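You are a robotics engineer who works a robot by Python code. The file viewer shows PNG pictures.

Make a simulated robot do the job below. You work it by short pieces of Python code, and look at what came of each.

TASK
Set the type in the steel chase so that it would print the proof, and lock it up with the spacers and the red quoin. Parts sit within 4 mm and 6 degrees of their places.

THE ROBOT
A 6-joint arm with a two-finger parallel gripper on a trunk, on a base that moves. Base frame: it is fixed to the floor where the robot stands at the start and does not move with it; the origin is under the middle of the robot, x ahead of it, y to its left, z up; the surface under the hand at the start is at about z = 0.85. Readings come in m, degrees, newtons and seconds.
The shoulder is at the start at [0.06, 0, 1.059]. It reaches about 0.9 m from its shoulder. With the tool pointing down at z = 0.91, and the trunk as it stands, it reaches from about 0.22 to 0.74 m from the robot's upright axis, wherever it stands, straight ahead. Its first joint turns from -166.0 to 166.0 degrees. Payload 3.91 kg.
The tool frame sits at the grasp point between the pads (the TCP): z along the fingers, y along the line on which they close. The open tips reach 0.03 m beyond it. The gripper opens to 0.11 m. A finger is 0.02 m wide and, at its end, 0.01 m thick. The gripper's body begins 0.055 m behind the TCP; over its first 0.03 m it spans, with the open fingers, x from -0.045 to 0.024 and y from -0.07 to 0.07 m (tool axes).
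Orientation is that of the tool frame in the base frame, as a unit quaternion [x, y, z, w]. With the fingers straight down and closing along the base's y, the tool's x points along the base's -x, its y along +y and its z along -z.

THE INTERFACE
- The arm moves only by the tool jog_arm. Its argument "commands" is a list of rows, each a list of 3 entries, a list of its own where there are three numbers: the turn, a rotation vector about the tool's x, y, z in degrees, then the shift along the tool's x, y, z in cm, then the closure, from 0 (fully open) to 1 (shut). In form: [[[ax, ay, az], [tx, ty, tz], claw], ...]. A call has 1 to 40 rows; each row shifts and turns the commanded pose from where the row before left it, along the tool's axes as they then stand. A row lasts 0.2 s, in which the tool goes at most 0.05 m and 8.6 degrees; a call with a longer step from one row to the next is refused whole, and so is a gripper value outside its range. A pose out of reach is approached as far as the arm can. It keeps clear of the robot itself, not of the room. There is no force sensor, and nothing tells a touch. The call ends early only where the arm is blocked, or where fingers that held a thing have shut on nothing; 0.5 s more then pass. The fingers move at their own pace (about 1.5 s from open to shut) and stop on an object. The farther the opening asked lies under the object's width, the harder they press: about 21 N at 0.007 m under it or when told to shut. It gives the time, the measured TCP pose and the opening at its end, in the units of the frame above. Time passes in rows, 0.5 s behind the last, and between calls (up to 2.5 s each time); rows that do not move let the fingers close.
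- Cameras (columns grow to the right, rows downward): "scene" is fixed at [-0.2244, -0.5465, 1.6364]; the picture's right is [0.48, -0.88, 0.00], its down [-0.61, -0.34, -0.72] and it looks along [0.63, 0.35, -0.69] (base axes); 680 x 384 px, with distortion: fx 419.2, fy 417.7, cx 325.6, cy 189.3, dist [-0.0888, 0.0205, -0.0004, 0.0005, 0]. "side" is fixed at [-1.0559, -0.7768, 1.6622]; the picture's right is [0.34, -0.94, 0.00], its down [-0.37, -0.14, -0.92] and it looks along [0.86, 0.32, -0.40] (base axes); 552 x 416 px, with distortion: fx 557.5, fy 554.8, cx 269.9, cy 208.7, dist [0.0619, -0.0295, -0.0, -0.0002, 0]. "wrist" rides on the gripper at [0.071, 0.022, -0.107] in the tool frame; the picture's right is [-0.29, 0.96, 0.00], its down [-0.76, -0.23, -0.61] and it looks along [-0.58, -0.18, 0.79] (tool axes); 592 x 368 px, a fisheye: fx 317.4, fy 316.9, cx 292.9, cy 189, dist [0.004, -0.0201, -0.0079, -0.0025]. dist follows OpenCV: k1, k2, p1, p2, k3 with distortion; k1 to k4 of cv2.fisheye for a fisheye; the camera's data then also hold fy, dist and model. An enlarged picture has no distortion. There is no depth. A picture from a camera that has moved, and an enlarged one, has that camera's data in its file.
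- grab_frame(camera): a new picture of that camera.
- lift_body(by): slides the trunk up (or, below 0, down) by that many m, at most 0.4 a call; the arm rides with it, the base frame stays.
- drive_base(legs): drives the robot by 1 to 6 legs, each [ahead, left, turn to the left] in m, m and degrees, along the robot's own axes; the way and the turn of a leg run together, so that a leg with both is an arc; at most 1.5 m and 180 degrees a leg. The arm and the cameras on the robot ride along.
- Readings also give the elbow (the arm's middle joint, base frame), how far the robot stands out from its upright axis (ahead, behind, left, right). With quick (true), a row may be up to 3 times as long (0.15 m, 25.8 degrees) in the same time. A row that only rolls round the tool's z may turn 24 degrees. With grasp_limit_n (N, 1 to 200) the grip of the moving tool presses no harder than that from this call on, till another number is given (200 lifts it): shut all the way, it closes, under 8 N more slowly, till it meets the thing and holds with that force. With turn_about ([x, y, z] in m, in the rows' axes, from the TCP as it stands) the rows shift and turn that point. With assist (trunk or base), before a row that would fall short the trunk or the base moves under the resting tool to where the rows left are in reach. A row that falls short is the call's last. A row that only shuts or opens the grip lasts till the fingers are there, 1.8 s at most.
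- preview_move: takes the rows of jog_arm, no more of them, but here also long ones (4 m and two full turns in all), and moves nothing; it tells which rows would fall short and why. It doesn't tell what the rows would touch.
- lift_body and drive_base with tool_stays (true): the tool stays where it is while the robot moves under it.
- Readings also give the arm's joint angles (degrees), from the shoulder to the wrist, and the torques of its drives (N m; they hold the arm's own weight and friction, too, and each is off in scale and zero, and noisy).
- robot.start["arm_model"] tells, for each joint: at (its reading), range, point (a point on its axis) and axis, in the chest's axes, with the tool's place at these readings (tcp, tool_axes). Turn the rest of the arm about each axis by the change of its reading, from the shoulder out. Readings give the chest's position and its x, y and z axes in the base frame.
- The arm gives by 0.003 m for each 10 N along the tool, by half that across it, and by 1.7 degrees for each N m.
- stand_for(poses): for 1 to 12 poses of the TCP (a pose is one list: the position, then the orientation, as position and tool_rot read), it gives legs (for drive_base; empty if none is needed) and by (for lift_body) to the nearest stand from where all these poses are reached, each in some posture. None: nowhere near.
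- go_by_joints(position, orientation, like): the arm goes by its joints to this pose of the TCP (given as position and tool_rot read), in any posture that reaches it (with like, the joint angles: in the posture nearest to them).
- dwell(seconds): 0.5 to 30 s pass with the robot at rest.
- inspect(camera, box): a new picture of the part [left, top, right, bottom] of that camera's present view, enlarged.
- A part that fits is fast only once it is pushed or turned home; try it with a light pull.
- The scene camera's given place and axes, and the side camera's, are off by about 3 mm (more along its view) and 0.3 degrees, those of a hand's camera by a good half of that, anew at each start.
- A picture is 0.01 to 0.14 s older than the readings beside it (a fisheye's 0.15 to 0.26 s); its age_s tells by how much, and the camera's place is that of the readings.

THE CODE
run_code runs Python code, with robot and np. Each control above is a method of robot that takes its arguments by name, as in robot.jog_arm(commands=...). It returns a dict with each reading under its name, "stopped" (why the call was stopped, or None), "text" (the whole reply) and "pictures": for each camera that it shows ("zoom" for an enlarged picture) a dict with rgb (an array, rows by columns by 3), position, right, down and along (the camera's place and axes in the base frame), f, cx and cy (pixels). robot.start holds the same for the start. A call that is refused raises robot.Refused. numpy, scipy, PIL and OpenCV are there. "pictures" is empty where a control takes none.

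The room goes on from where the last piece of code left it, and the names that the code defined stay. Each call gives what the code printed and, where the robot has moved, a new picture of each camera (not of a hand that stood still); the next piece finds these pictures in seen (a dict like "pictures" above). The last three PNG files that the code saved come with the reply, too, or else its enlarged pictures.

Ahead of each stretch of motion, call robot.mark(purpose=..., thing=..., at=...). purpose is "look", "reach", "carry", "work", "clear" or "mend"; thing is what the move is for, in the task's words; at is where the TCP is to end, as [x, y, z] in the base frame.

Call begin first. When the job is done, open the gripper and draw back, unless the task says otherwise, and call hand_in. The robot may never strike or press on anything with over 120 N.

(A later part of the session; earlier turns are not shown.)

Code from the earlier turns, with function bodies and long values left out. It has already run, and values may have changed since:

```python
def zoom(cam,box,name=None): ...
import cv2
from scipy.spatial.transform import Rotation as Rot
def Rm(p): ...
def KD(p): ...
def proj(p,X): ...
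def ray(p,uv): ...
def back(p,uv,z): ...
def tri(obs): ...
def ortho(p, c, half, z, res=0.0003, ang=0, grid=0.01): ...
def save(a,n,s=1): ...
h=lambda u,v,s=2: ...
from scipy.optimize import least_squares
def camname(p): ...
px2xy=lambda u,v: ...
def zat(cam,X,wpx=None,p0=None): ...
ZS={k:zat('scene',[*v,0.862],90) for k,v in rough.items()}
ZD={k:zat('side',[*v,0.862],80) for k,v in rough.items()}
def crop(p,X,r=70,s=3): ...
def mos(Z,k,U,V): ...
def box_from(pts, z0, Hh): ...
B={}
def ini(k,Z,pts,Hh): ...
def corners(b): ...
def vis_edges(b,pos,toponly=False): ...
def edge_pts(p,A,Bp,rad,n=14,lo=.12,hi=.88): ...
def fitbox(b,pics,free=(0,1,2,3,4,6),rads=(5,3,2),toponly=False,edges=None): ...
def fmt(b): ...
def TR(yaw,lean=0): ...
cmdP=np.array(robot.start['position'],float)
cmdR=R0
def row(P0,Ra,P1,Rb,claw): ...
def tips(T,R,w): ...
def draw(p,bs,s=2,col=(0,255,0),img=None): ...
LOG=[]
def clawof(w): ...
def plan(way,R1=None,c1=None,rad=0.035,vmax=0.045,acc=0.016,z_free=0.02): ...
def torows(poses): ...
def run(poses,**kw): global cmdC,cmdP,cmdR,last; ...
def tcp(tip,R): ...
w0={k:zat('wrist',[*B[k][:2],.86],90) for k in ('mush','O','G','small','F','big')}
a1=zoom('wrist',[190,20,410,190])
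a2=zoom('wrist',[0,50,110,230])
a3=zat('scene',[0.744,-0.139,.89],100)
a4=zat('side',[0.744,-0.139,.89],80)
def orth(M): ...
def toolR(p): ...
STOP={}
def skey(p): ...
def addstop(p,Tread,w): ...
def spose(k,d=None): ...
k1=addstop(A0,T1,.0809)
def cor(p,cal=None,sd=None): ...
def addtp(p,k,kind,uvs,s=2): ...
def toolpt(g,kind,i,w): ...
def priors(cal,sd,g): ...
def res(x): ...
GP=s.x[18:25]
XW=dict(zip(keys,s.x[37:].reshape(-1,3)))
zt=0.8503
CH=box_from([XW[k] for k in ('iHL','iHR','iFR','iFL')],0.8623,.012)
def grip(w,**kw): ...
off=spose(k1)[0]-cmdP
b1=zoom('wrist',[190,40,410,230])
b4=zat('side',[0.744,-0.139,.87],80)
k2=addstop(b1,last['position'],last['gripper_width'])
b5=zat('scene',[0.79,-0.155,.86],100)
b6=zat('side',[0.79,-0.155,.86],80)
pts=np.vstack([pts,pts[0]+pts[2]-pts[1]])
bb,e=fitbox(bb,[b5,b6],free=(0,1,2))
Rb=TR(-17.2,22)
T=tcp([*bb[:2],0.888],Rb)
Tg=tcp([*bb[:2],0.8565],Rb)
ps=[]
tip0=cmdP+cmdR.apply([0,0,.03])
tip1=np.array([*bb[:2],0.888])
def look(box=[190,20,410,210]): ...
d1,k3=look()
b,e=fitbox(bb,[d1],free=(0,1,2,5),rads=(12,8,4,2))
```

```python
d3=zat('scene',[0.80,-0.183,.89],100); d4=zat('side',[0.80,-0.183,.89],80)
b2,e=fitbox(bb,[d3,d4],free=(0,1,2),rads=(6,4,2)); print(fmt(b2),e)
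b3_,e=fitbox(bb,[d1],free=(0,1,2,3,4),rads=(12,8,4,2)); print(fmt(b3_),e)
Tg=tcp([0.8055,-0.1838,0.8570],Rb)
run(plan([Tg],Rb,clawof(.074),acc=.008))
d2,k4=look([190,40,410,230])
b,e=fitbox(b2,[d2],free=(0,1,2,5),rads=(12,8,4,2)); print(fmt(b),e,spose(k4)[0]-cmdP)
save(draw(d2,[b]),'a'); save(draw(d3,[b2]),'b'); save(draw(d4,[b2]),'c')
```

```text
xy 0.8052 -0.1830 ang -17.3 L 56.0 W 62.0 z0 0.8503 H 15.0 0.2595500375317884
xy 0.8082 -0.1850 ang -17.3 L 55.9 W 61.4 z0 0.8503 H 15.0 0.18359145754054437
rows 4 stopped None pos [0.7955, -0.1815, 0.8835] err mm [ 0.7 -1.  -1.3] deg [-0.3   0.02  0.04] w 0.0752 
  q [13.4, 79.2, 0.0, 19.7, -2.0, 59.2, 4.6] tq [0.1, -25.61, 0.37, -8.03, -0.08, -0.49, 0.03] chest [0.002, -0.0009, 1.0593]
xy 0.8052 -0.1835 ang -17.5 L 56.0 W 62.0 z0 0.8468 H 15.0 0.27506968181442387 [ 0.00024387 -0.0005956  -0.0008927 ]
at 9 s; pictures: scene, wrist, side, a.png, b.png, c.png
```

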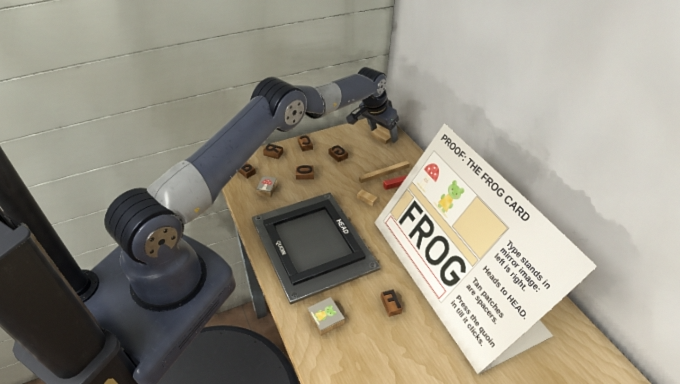

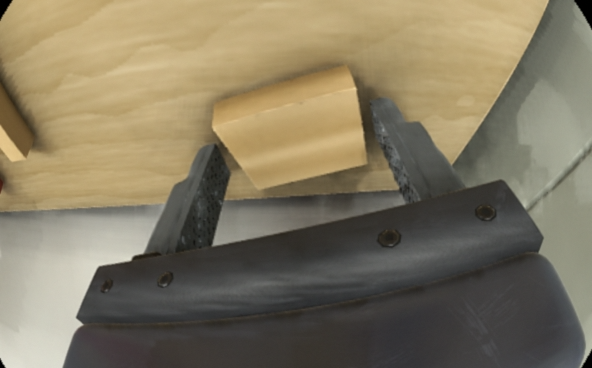

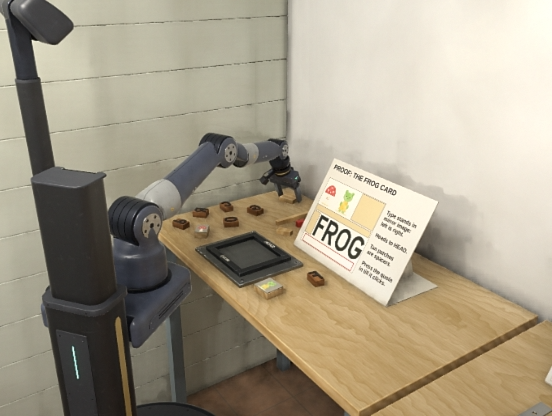

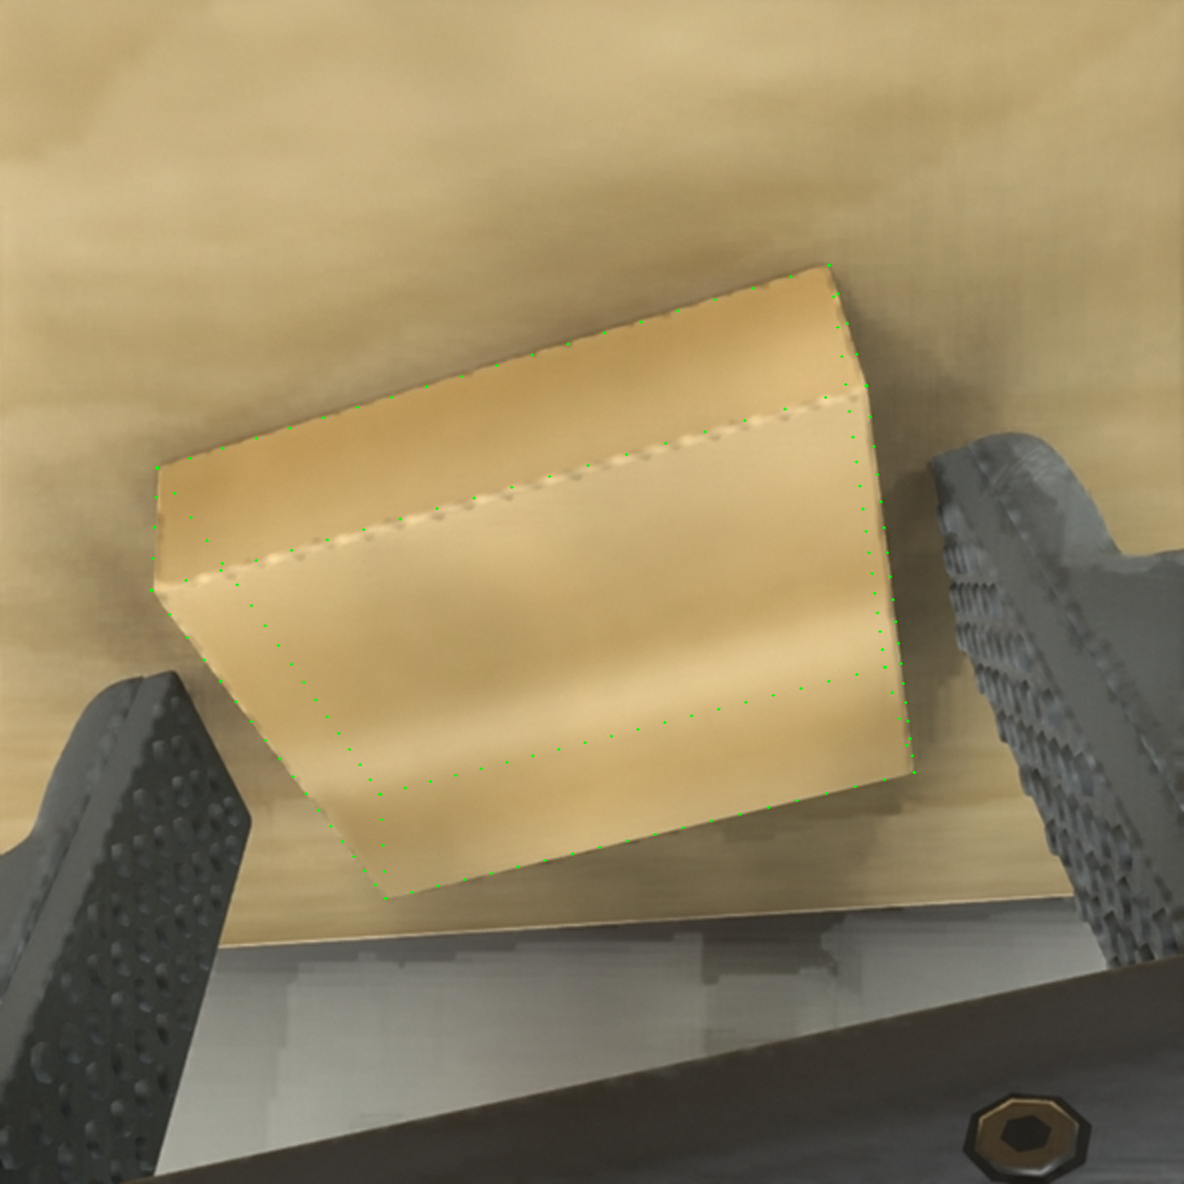

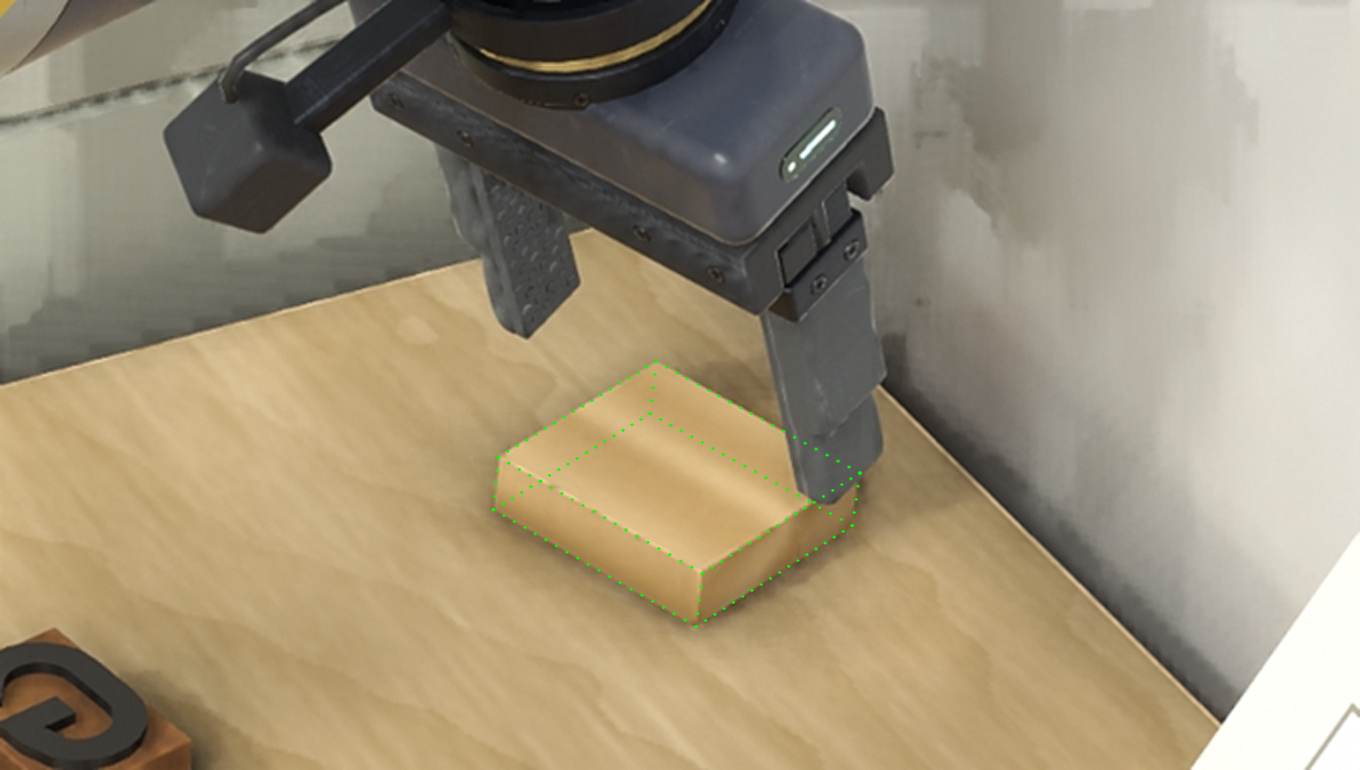

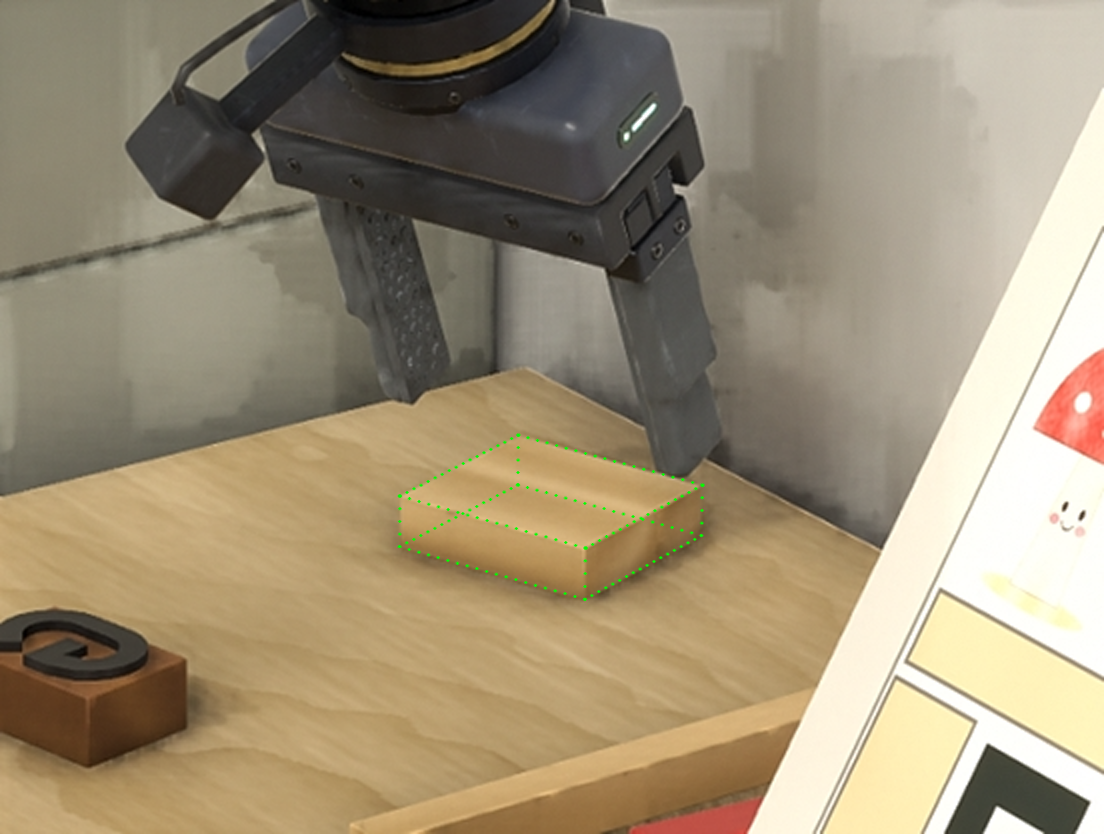

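```python
r=robot.inspect(camera='wrist',box=[190,40,410,230]); print(r['text']); p=r['pictures']['zoom']; print(p['position'],d2['position'],seen['wrist']['position'])
print(np.degrees((toolR(p)*cmdR.inv()).as_rotvec()).round(2))
k=addstop(p,cmdP,.075); STOP[k]['T0']=cmdP.copy()
b,e=fitbox(b2,[p],free=(0,1,2,5),rads=(12,8,4,2)); print(fmt(b),e)
b,e=fitbox(b,[p],free=(0,1,2,3,4,6),rads=(4,2)); print(fmt(b),e)
print(np.abs(p['rgb'].astype(float)-d2['rgb']).mean(), cv2.phaseCorrelate(p['rgb'][100:460,60:460,2].astype(float),d2['rgb'][100:460,60:460,2].astype(float)))
d5=zat('scene',[0.80,-0.183,.89],100); d6=zat('side',[0.80,-0.183,.89],80)
def drawtool(p,T,R,w,img):
    for kind in 'st':
        for i in range(4):
            uv=(proj(cor(p),T+R.apply(toolpt(GP,kind,i,w)))+.5)*2-.5
            cv2.circle(img,(int(uv[0]*8),int(uv[1]*8)),14,(255,0,0),-1,cv2.LINE_AA,3)
    return img
save(drawtool(d5,cmdP,cmdR,.075,draw(d5,[b2])),'a'); save(drawtool(d6,cmdP,cmdR,.075,draw(d6,[b2])),'b')
```

```text
2.37 times; it has an f, cx and cy of its own
[ 0.7001 -0.1275  0.9567] [ 0.7001 -0.1275  0.9567] [ 0.7001 -0.1275  0.9567]
[-0.38  0.06 -0.2 ]
xy 0.8050 -0.1829 ang -17.5 L 56.0 W 62.0 z0 0.8477 H 15.0 0.28293732923448506
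xy 0.8049 -0.1828 ang -17.5 L 55.9 W 61.8 z0 0.8477 H 15.2 0.15327863752107837
7.324987254991478 ((0.0031466848910497447, -0.012973430159320287), 0.9381975120421107)
at 9 s; pictures: a.png, b.png
```

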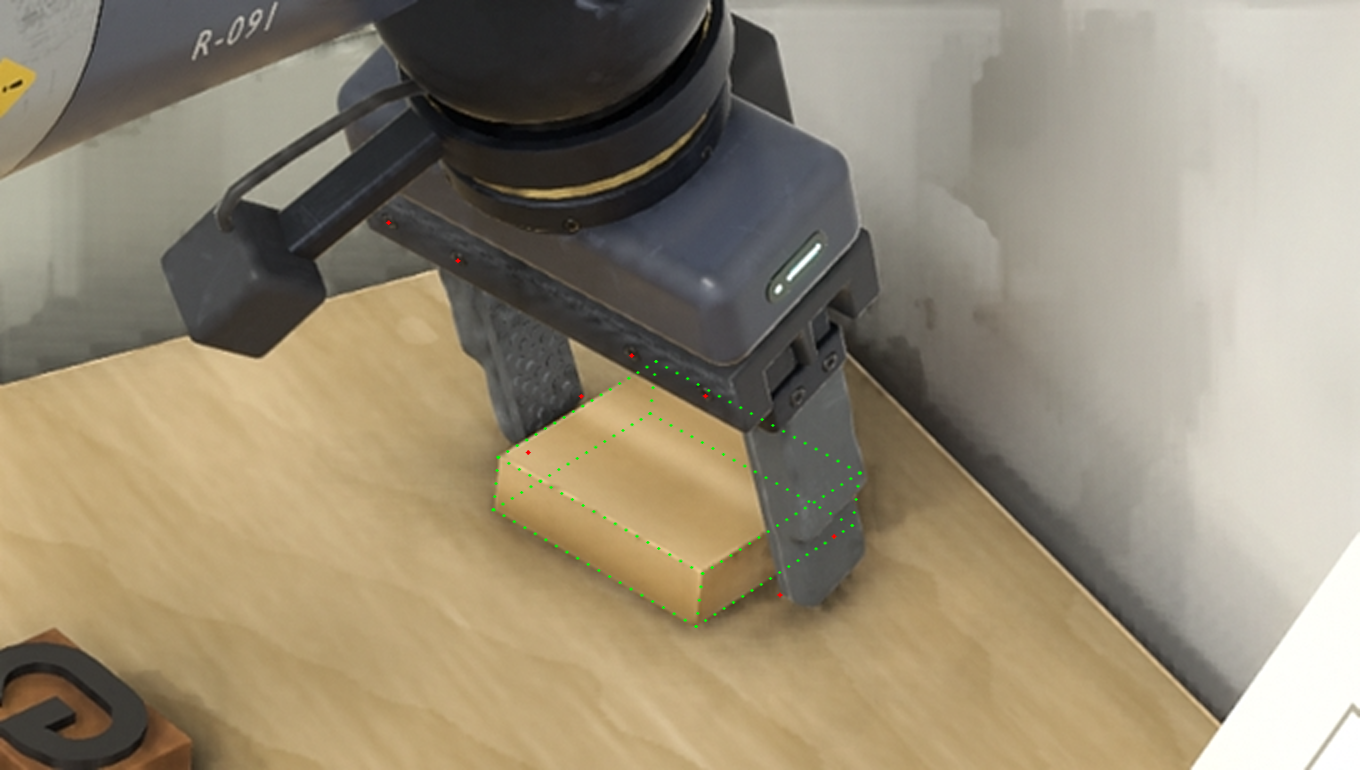

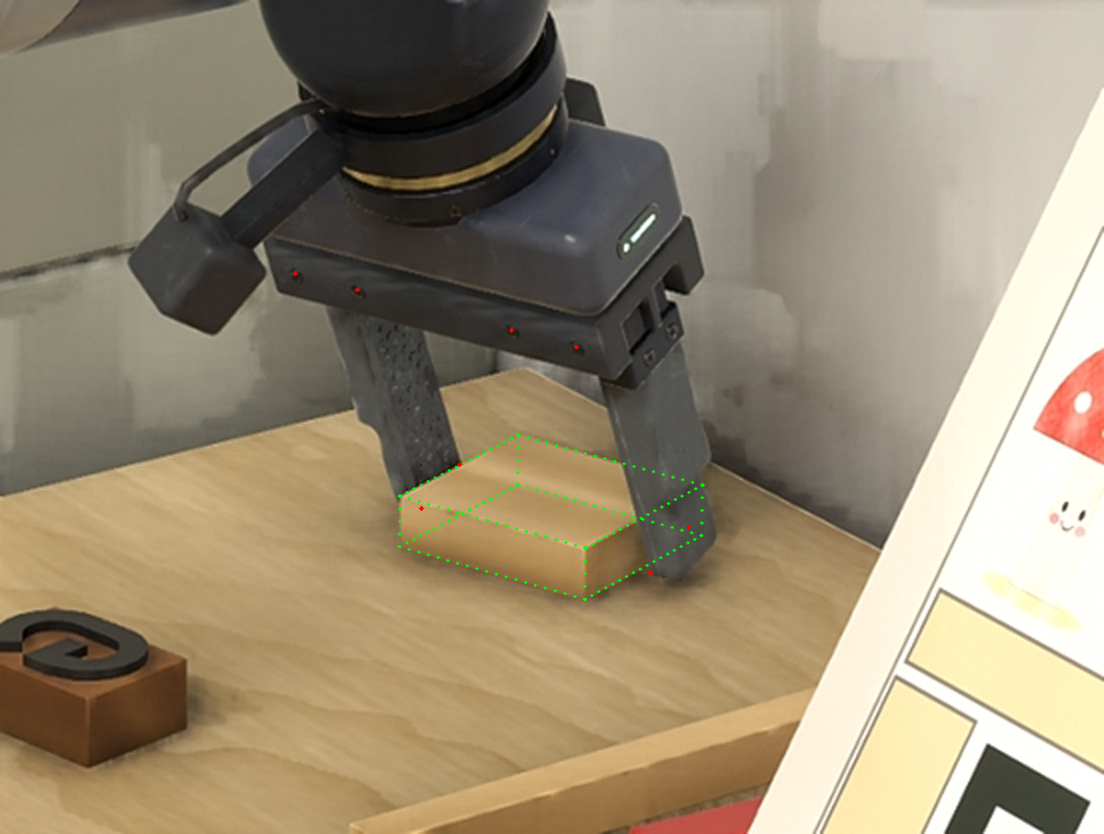

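```python
for p_,k,w,L in ((a1,k1,.0809,LOG[0]),(b1,k2,.057,LOG[2]),(d1,k3,.0799,LOG[3]),(d2,k4,.0752,LOG[4])):
    T,R=spose(k); print(((proj(cor(p_),T+R.apply([toolpt(GP,'t',i,w) for i in range(4)]))+.5)*2-.5).round(0).tolist(),p_['f'],p_['cx'],p_['cy'])
    print('  cam rot err',np.degrees((toolR(p_)*L[1].inv()).as_rotvec()).round(2),'cam pos',L[1].inv().apply(p_['position']-L[0]).round(4))
for p_,k,L in ((d1,k3,LOG[3]),(d2,k4,LOG[4])):
    STOP[k]['T0']=L[0]; STOP[k]['R0']=L[1]
    b,e=fitbox(b2,[p_],free=(0,1,2,5),rads=(12,8,4,2)); print(fmt(b),e)
save(np.vstack([drawtool(d3,LOG[3][0],LOG[3][1],.08,draw(d3,[b2]))[:700,:1104],drawtool(d4,LOG[3][0],LOG[3][1],.08,draw(d4,[b2]))[:650]]),'a')
```

```text
[[955.0, 615.0], [980.0, 793.0], [158.0, 839.0], [236.0, 986.0]] 733.3 274.7 524.0
  cam rot err [-0.19 -0.17  0.1 ] cam pos [ 0.0722  0.0222 -0.1067]
[[837.0, 485.0], [872.0, 663.0], [256.0, 648.0], [329.0, 803.0]] 753.3 274.8 446.6
  cam rot err [ 0.18  0.04 -0.04] cam pos [ 0.0702  0.0207 -0.1083]
[[950.0, 568.0], [975.0, 746.0], [163.0, 789.0], [240.0, 936.0]] 733.3 274.7 499.6
  cam rot err [ 0.16  0.31 -0.03] cam pos [ 0.0701  0.0216 -0.1061]
[[935.0, 457.0], [963.0, 639.0], [173.0, 672.0], [251.0, 823.0]] 753.3 274.8 446.6
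  cam rot err [-0.38  0.06 -0.2 ] cam pos [ 0.0714  0.0226 -0.1064]
xy 0.8083 -0.1850 ang -17.3 L 56.0 W 62.0 z0 0.8501 H 15.0 0.29640801219253493
xy 0.8051 -0.1827 ang -17.4 L 56.0 W 62.0 z0 0.8476 H 15.0 0.30679197618887283
at 9 s; pictures: a.png
```

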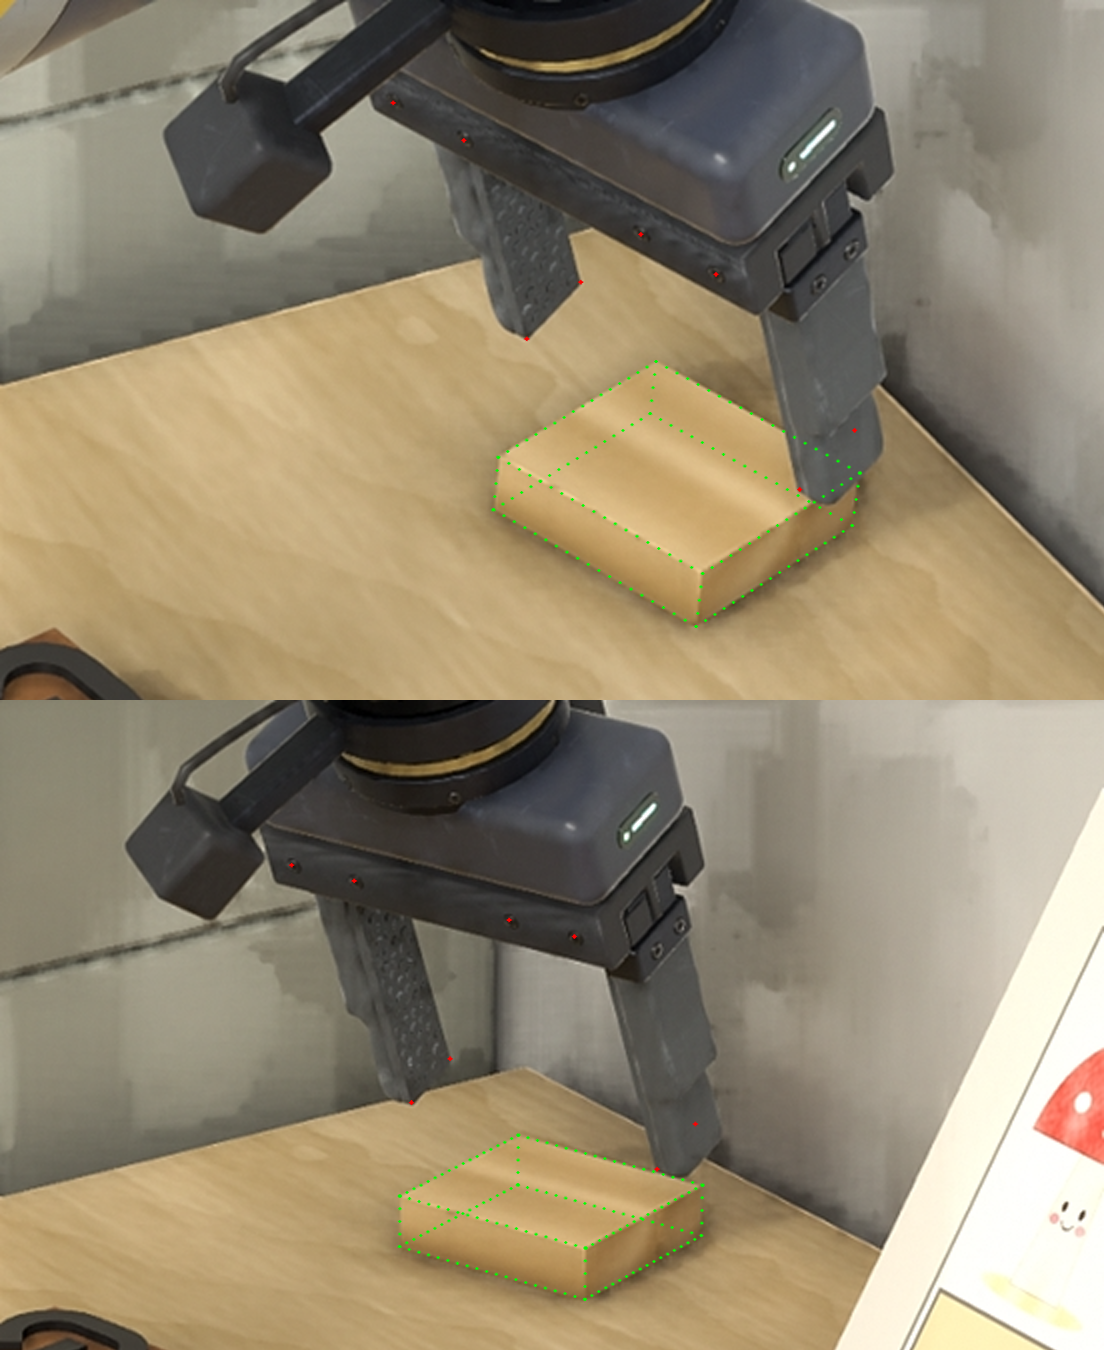

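```python
grip(.054,grasp_limit_n=7.5)
def look(box=[190,20,410,210]):
    p=zoom('wrist',box); k=skey(p)
    if k not in STOP: STOP[k]=dict(T0=cmdP.copy(),R0=cmdR,d=np.zeros(6),w=last['gripper_width'])
    return p,k
e1,k5=look([190,40,410,230])
b,e=fitbox(b2,[e1],free=(0,1,2,5),rads=(12,8,4,2)); print(fmt(b),e)
print(cv2.phaseCorrelate(e1['rgb'][0:110,20:560,2].astype(float),d2['rgb'][0:110,20:560,2].astype(float),cv2.createHanningWindow((540,110),cv2.CV_64F)))
e3=zat('side',[0.80,-0.183,.89],80)
save(draw(e1,[b]),'a'); save(drawtool(e3,cmdP,cmdR,last['gripper_width'],draw(e3,[b2])),'b')
```

```text
rows 1 stopped None pos [0.7952, -0.1816, 0.8839] err mm [ 0.4 -1.1 -0.9] deg [-0.14 -0.03 -0.18] w 0.0615 
  q [13.5, 79.0, 0.0, 19.9, -1.8, 59.0, 4.5] tq [-0.02, -25.05, 0.29, -8.21, -0.2, -0.42, 0.04] chest [0.0019, -0.0009, 1.0593]
xy 0.8051 -0.1837 ang -17.3 L 56.0 W 62.0 z0 0.8504 H 15.0 0.2891569947515568
((-40.82369294798701, -1.1435523043229807), 0.01965796554678544)
at 11 s; pictures: scene, wrist, side, a.png, b.png
```

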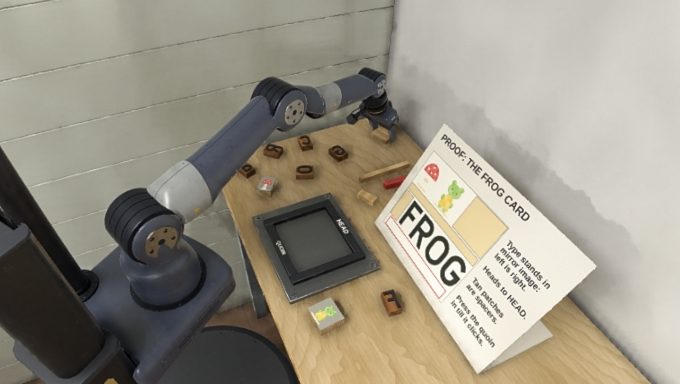

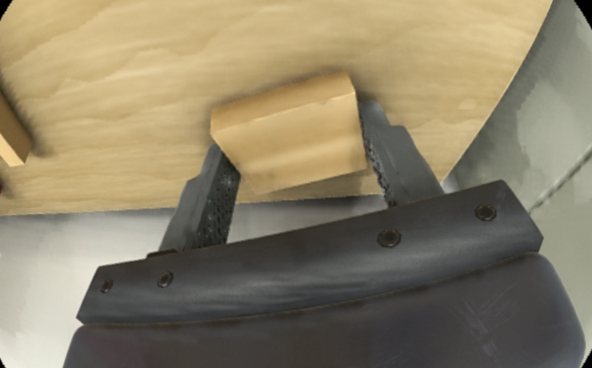

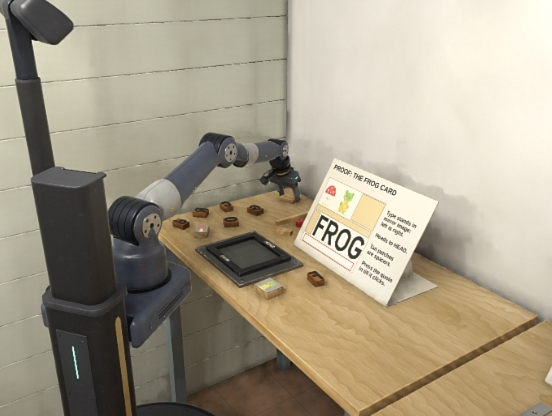

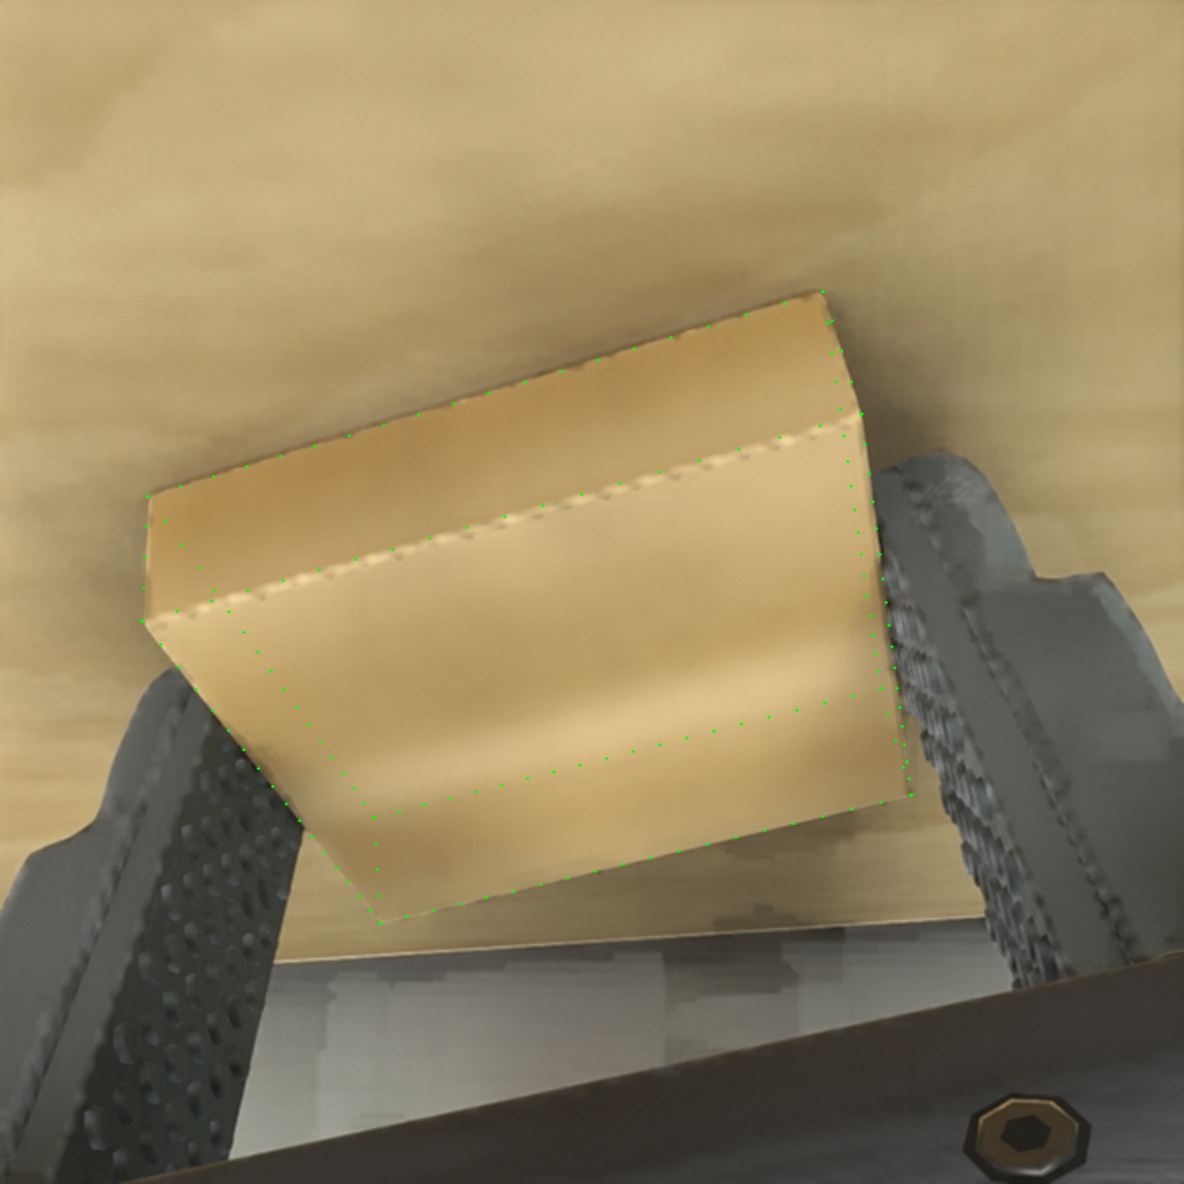

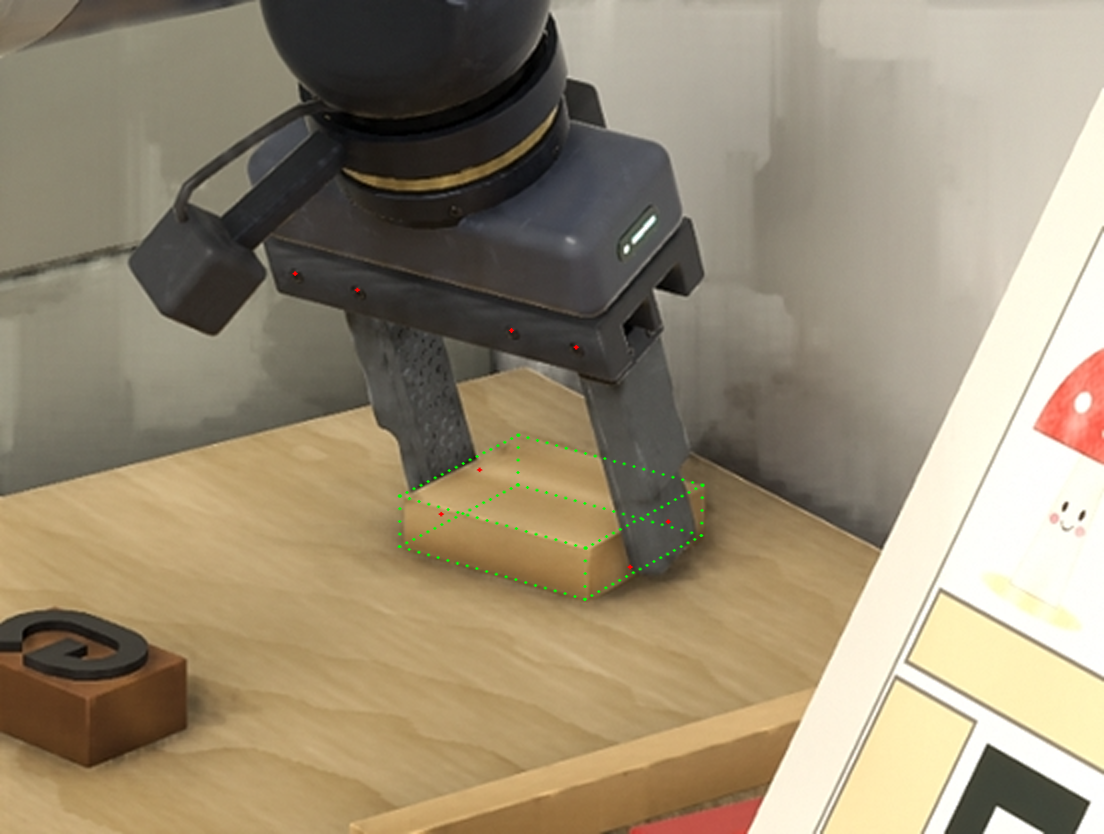

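```python
Rz=lambda a:Rot.from_euler('z',a,degrees=True)
def hold(b):
    global HB,Hp,HR
    HB=np.array(b); Hp=cmdR.inv().apply(np.array([b[0],b[1],b[5]])-cmdP); HR=cmdR.inv()*Rz(b[2])
def heldbox():
    X=cmdP+cmdR.apply(Hp); d=(cmdR*HR).apply([1,0,0]); b=HB.copy(); b[[0,1,5]]=X; b[2]=np.degrees(np.arctan2(d[1],d[0])); return b
def c2w(u,v,z=0): return np.array([CH[0],CH[1],CH[5]])+Rz(CH[2]).apply([u/1e3,v/1e3,z/1e3])
def w2c(X): return Rz(CH[2]).inv().apply(np.array(X)-[CH[0],CH[1],CH[5]])*1e3
def cfmt(b):
    u,v,z=w2c([b[0],b[1],b[5]]); return 'u %.1f v %.1f z %.1f da %.2f | head %.1f foot %.1f left %.1f right %.1f | L %.1f W %.1f H %.1f'%(u,v,z,(b[2]-CH[2]+90)%180-90,u+b[3]*500,u-b[3]*500,v+b[4]*500,v-b[4]*500,b[3]*1e3,b[4]*1e3,b[6]*1e3)
def toolfor(u,v,z,da=0):
    R=Rz(CH[2]+da)*HR.inv(); return c2w(u,v,z)-R.apply(Hp),R
def settle(ps): return ps+[ps[-1]]*2
hold(b)
T,R=toolfor(40,34,20)
robot.mark(purpose='carry',thing='big spacer',at=list(toolfor(41.5,34,0)[0]))
run(settle(plan([cmdP+[-.005,0,.065],[T[0],T[1],cmdP[2]+.07],T],R)))
f1,k6=look([150,0,450,240])
f3=zat('scene',c2w(20,20,20),113); f4=zat('side',c2w(20,20,20),92)
save(draw(f1,[CH,heldbox()]),'a'); save(drawtool(f3,cmdP,cmdR,.0615,draw(f3,[CH,heldbox()])),'b'); save(drawtool(f4,cmdP,cmdR,.0615,draw(f4,[CH,heldbox()])),'c')
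```

```text
rows 16 stopped None pos [0.3642, -0.1976, 0.9174] err mm [-0.5 -1.9  0.7] deg [-0.01 -0.07  0.17] w 0.0615 
  q [32.0, 24.3, 0.0, 121.8, -7.4, 11.9, 11.0] tq [-0.55, -9.72, 0.42, -3.87, -0.16, -0.56, 0.09] chest [0.0013, 0.0001, 1.059]
at 15 s; pictures: scene, wrist, side, a.png, b.png, c.png
```

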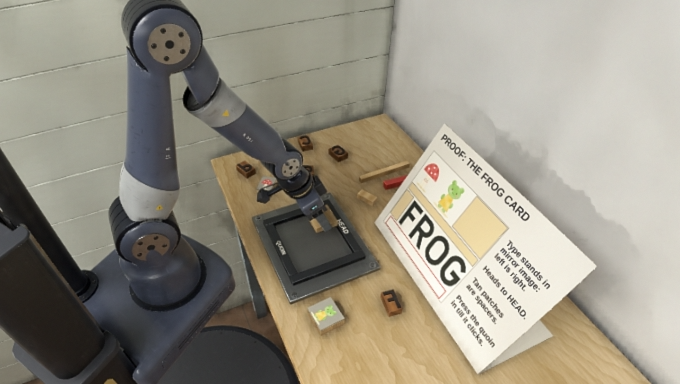

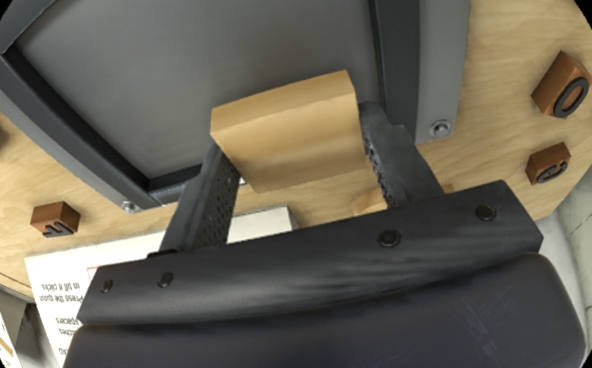

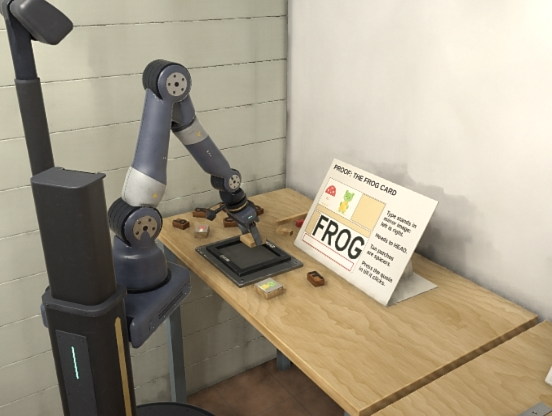

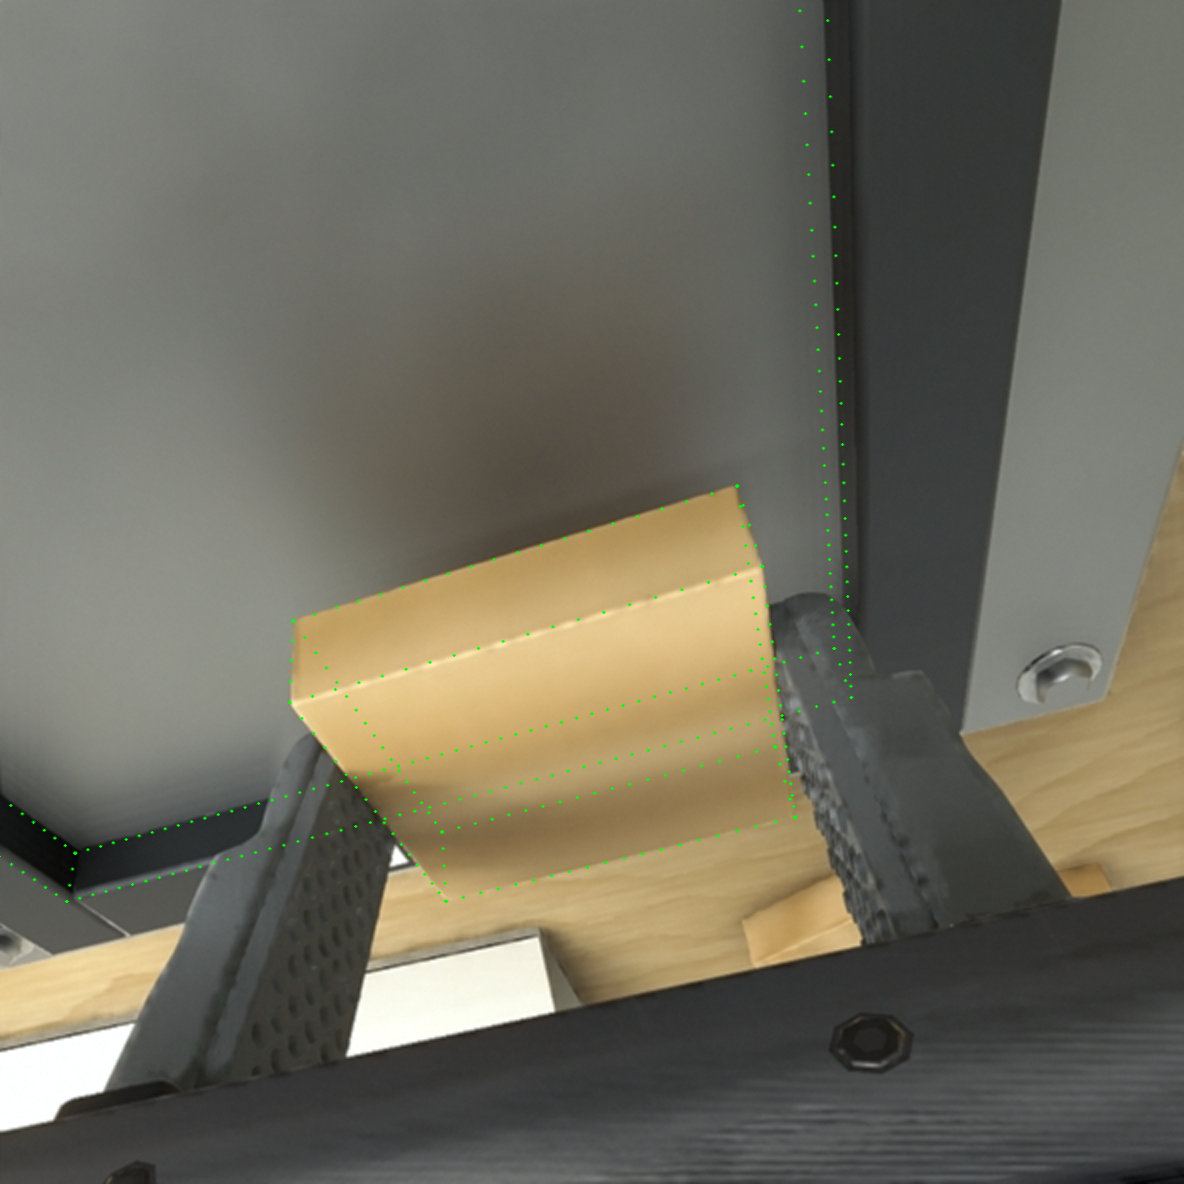

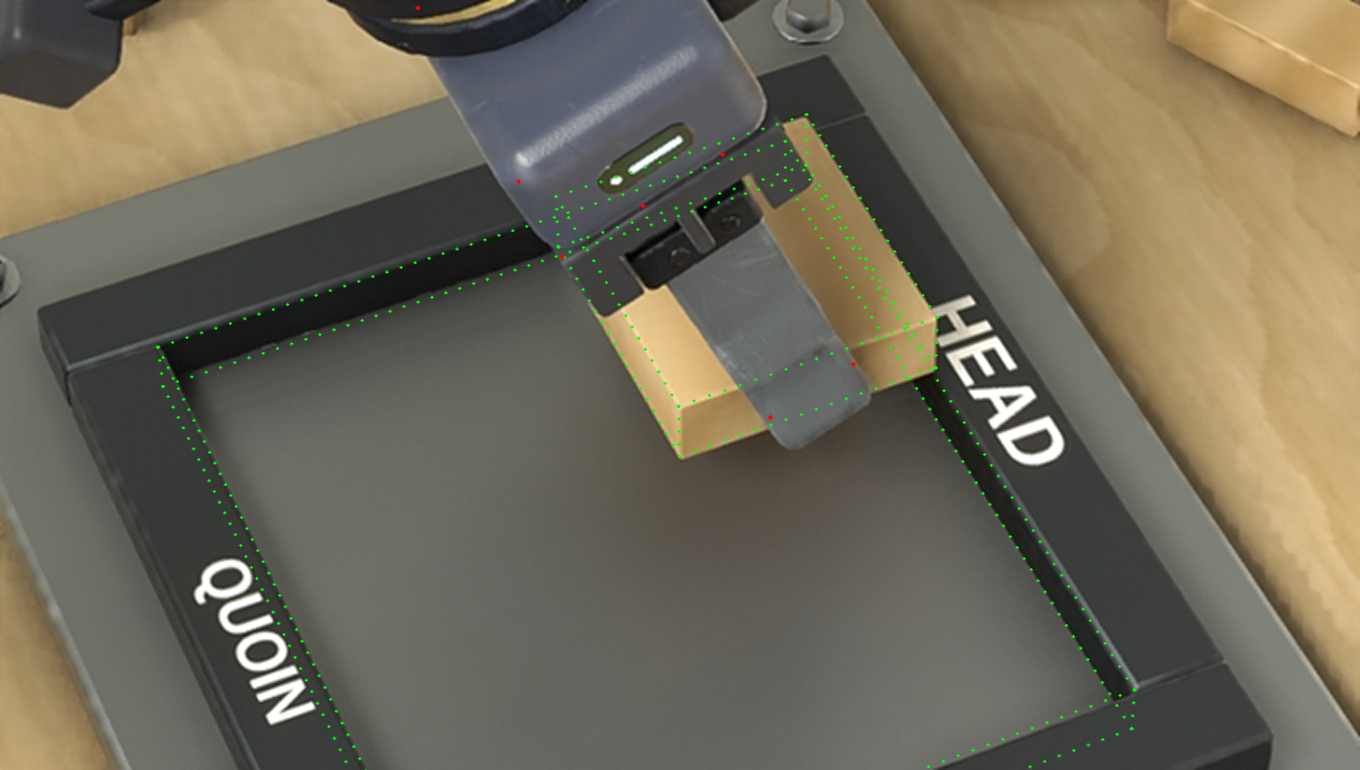

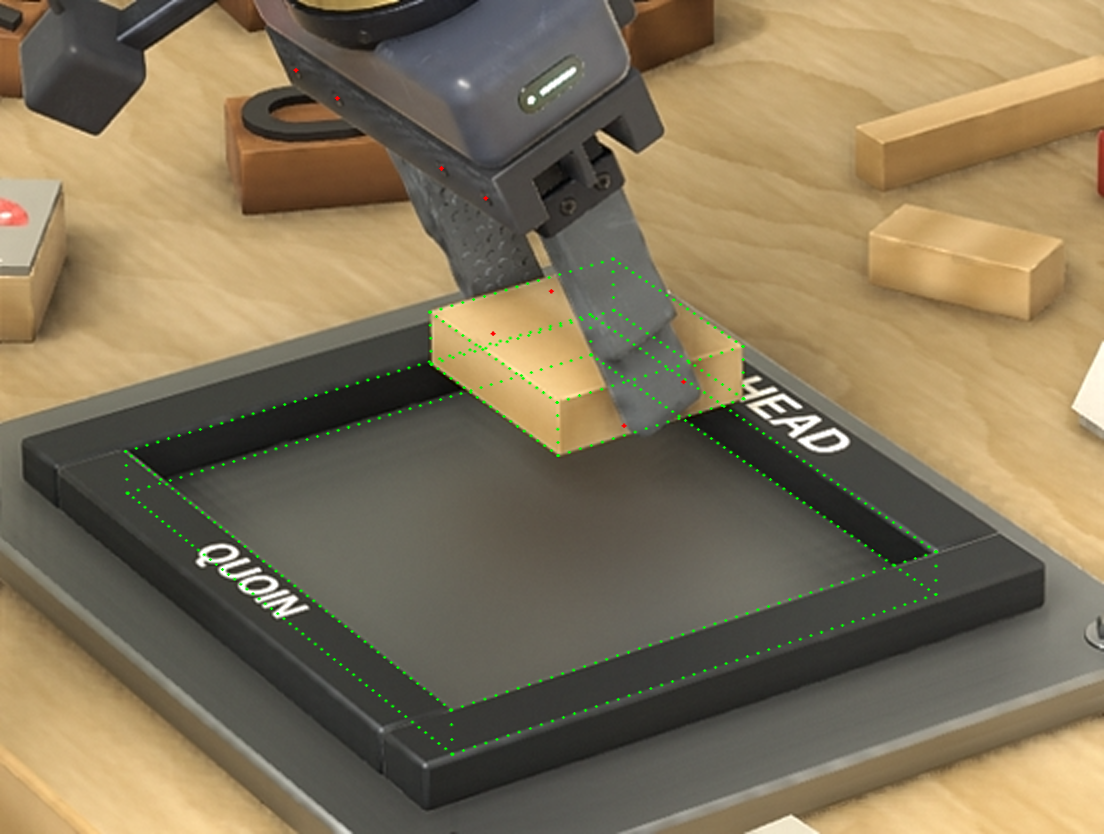

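```python
f5,_=look([0,20,170,220]); f6,_=look([340,0,480,150]); f7,_=look([200,0,470,60])
def fitE(b,PE,free,rads=(8,4,2),verbose=False):
    b=np.array(b,float); free=list(free)
    for rad in rads:
        C,_=corners(b); M=[]
        for p,E in PE:
            q=cor(p)
            for ed in E:
                i,j=ed[:2]; lo,hi=ed[2:] if len(ed)>2 else (.08,.92)
                e=edge_pts(p,C[i],C[j],rad,24,lo,hi)
                if e: M.append((q,i,j,np.array([x[0] for x in e]),np.array([x[1] for x in e]),np.array([x[2] for x in e])))
        def rr(x):
            bb=b.copy(); bb[free]=x; C,_=corners(bb)
            return [((proj(q,C[i]+(C[j]-C[i])*t[:,None])-uv)*nn).sum(1) for q,i,j,t,uv,nn in M]
        s=least_squares(lambda x:np.concatenate(rr(x)),b[free],loss='cauchy',f_scale=.7,x_scale=np.array([1e-3,1e-3,1,1e-3,1e-3,1e-3,1e-3])[free]); b[free]=s.x
    if verbose: print([(m[0]['_n'],m[1],m[2],len(x),float(np.median(x).round(2))) for m,x in zip(M,rr(s.x))])
    return b,np.median(abs(s.fun))
c=CH.copy(); c[4]=.162; c[:2]=c2w(0,.8)[:2]
PE=[(f5,[(5,6),(6,7),(4,5,.8,.97)]),(f6,[(7,4,0.05,.7)]),(f1,[(4,5,.75,.97),(7,4,.05,.75)]),(f3,[(7,4,.1,.5),(4,5,.55,.9)]),(f4,[(7,4,.15,.6),(4,5,.4,.85)])]
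c,e=fitE(c,PE,(0,1,2,3,4,5),verbose=True); print(fmt(c),cfmt(c),e)
save(draw(f5,[c]),'a'); save(draw(f6,[c]),'b')
print(cfmt(heldbox()))
print(cfmt(fitbox(heldbox(),[f3,f4],free=(0,1,2,5))[0]))
```

```text
[('wrist', 5, 6, 24, -0.03), ('wrist', 6, 7, 24, -0.0), ('wrist', 4, 5, 24, -0.32), ('wrist', 7, 4, 12, 0.05), ('wrist', 4, 5, 24, -0.17), ('wrist', 7, 4, 15, 0.07), ('scene', 7, 4, 24, -0.81), ('scene', 4, 5, 24, -0.04), ('side', 7, 4, 24, 0.3), ('side', 4, 5, 24, 0.47)]
xy 0.3221 -0.2048 ang -36.6 L 140.7 W 162.3 z0 0.8615 H 12.0 u 0.3 v 1.4 z -0.8 da -0.25 | head 70.6 foot -70.1 left 82.6 right -79.7 | L 140.7 W 162.3 H 12.0 0.2112793290753411
u 40.0 v 34.0 z 20.0 da 0.00 | head 68.0 foot 12.0 left 65.0 right 3.0 | L 56.0 W 62.0 H 15.0
u 39.4 v 32.7 z 20.7 da 0.22 | head 67.4 foot 11.4 left 63.7 right 1.7 | L 56.0 W 62.0 H 15.0
at 15 s; pictures: a.png, b.png
```

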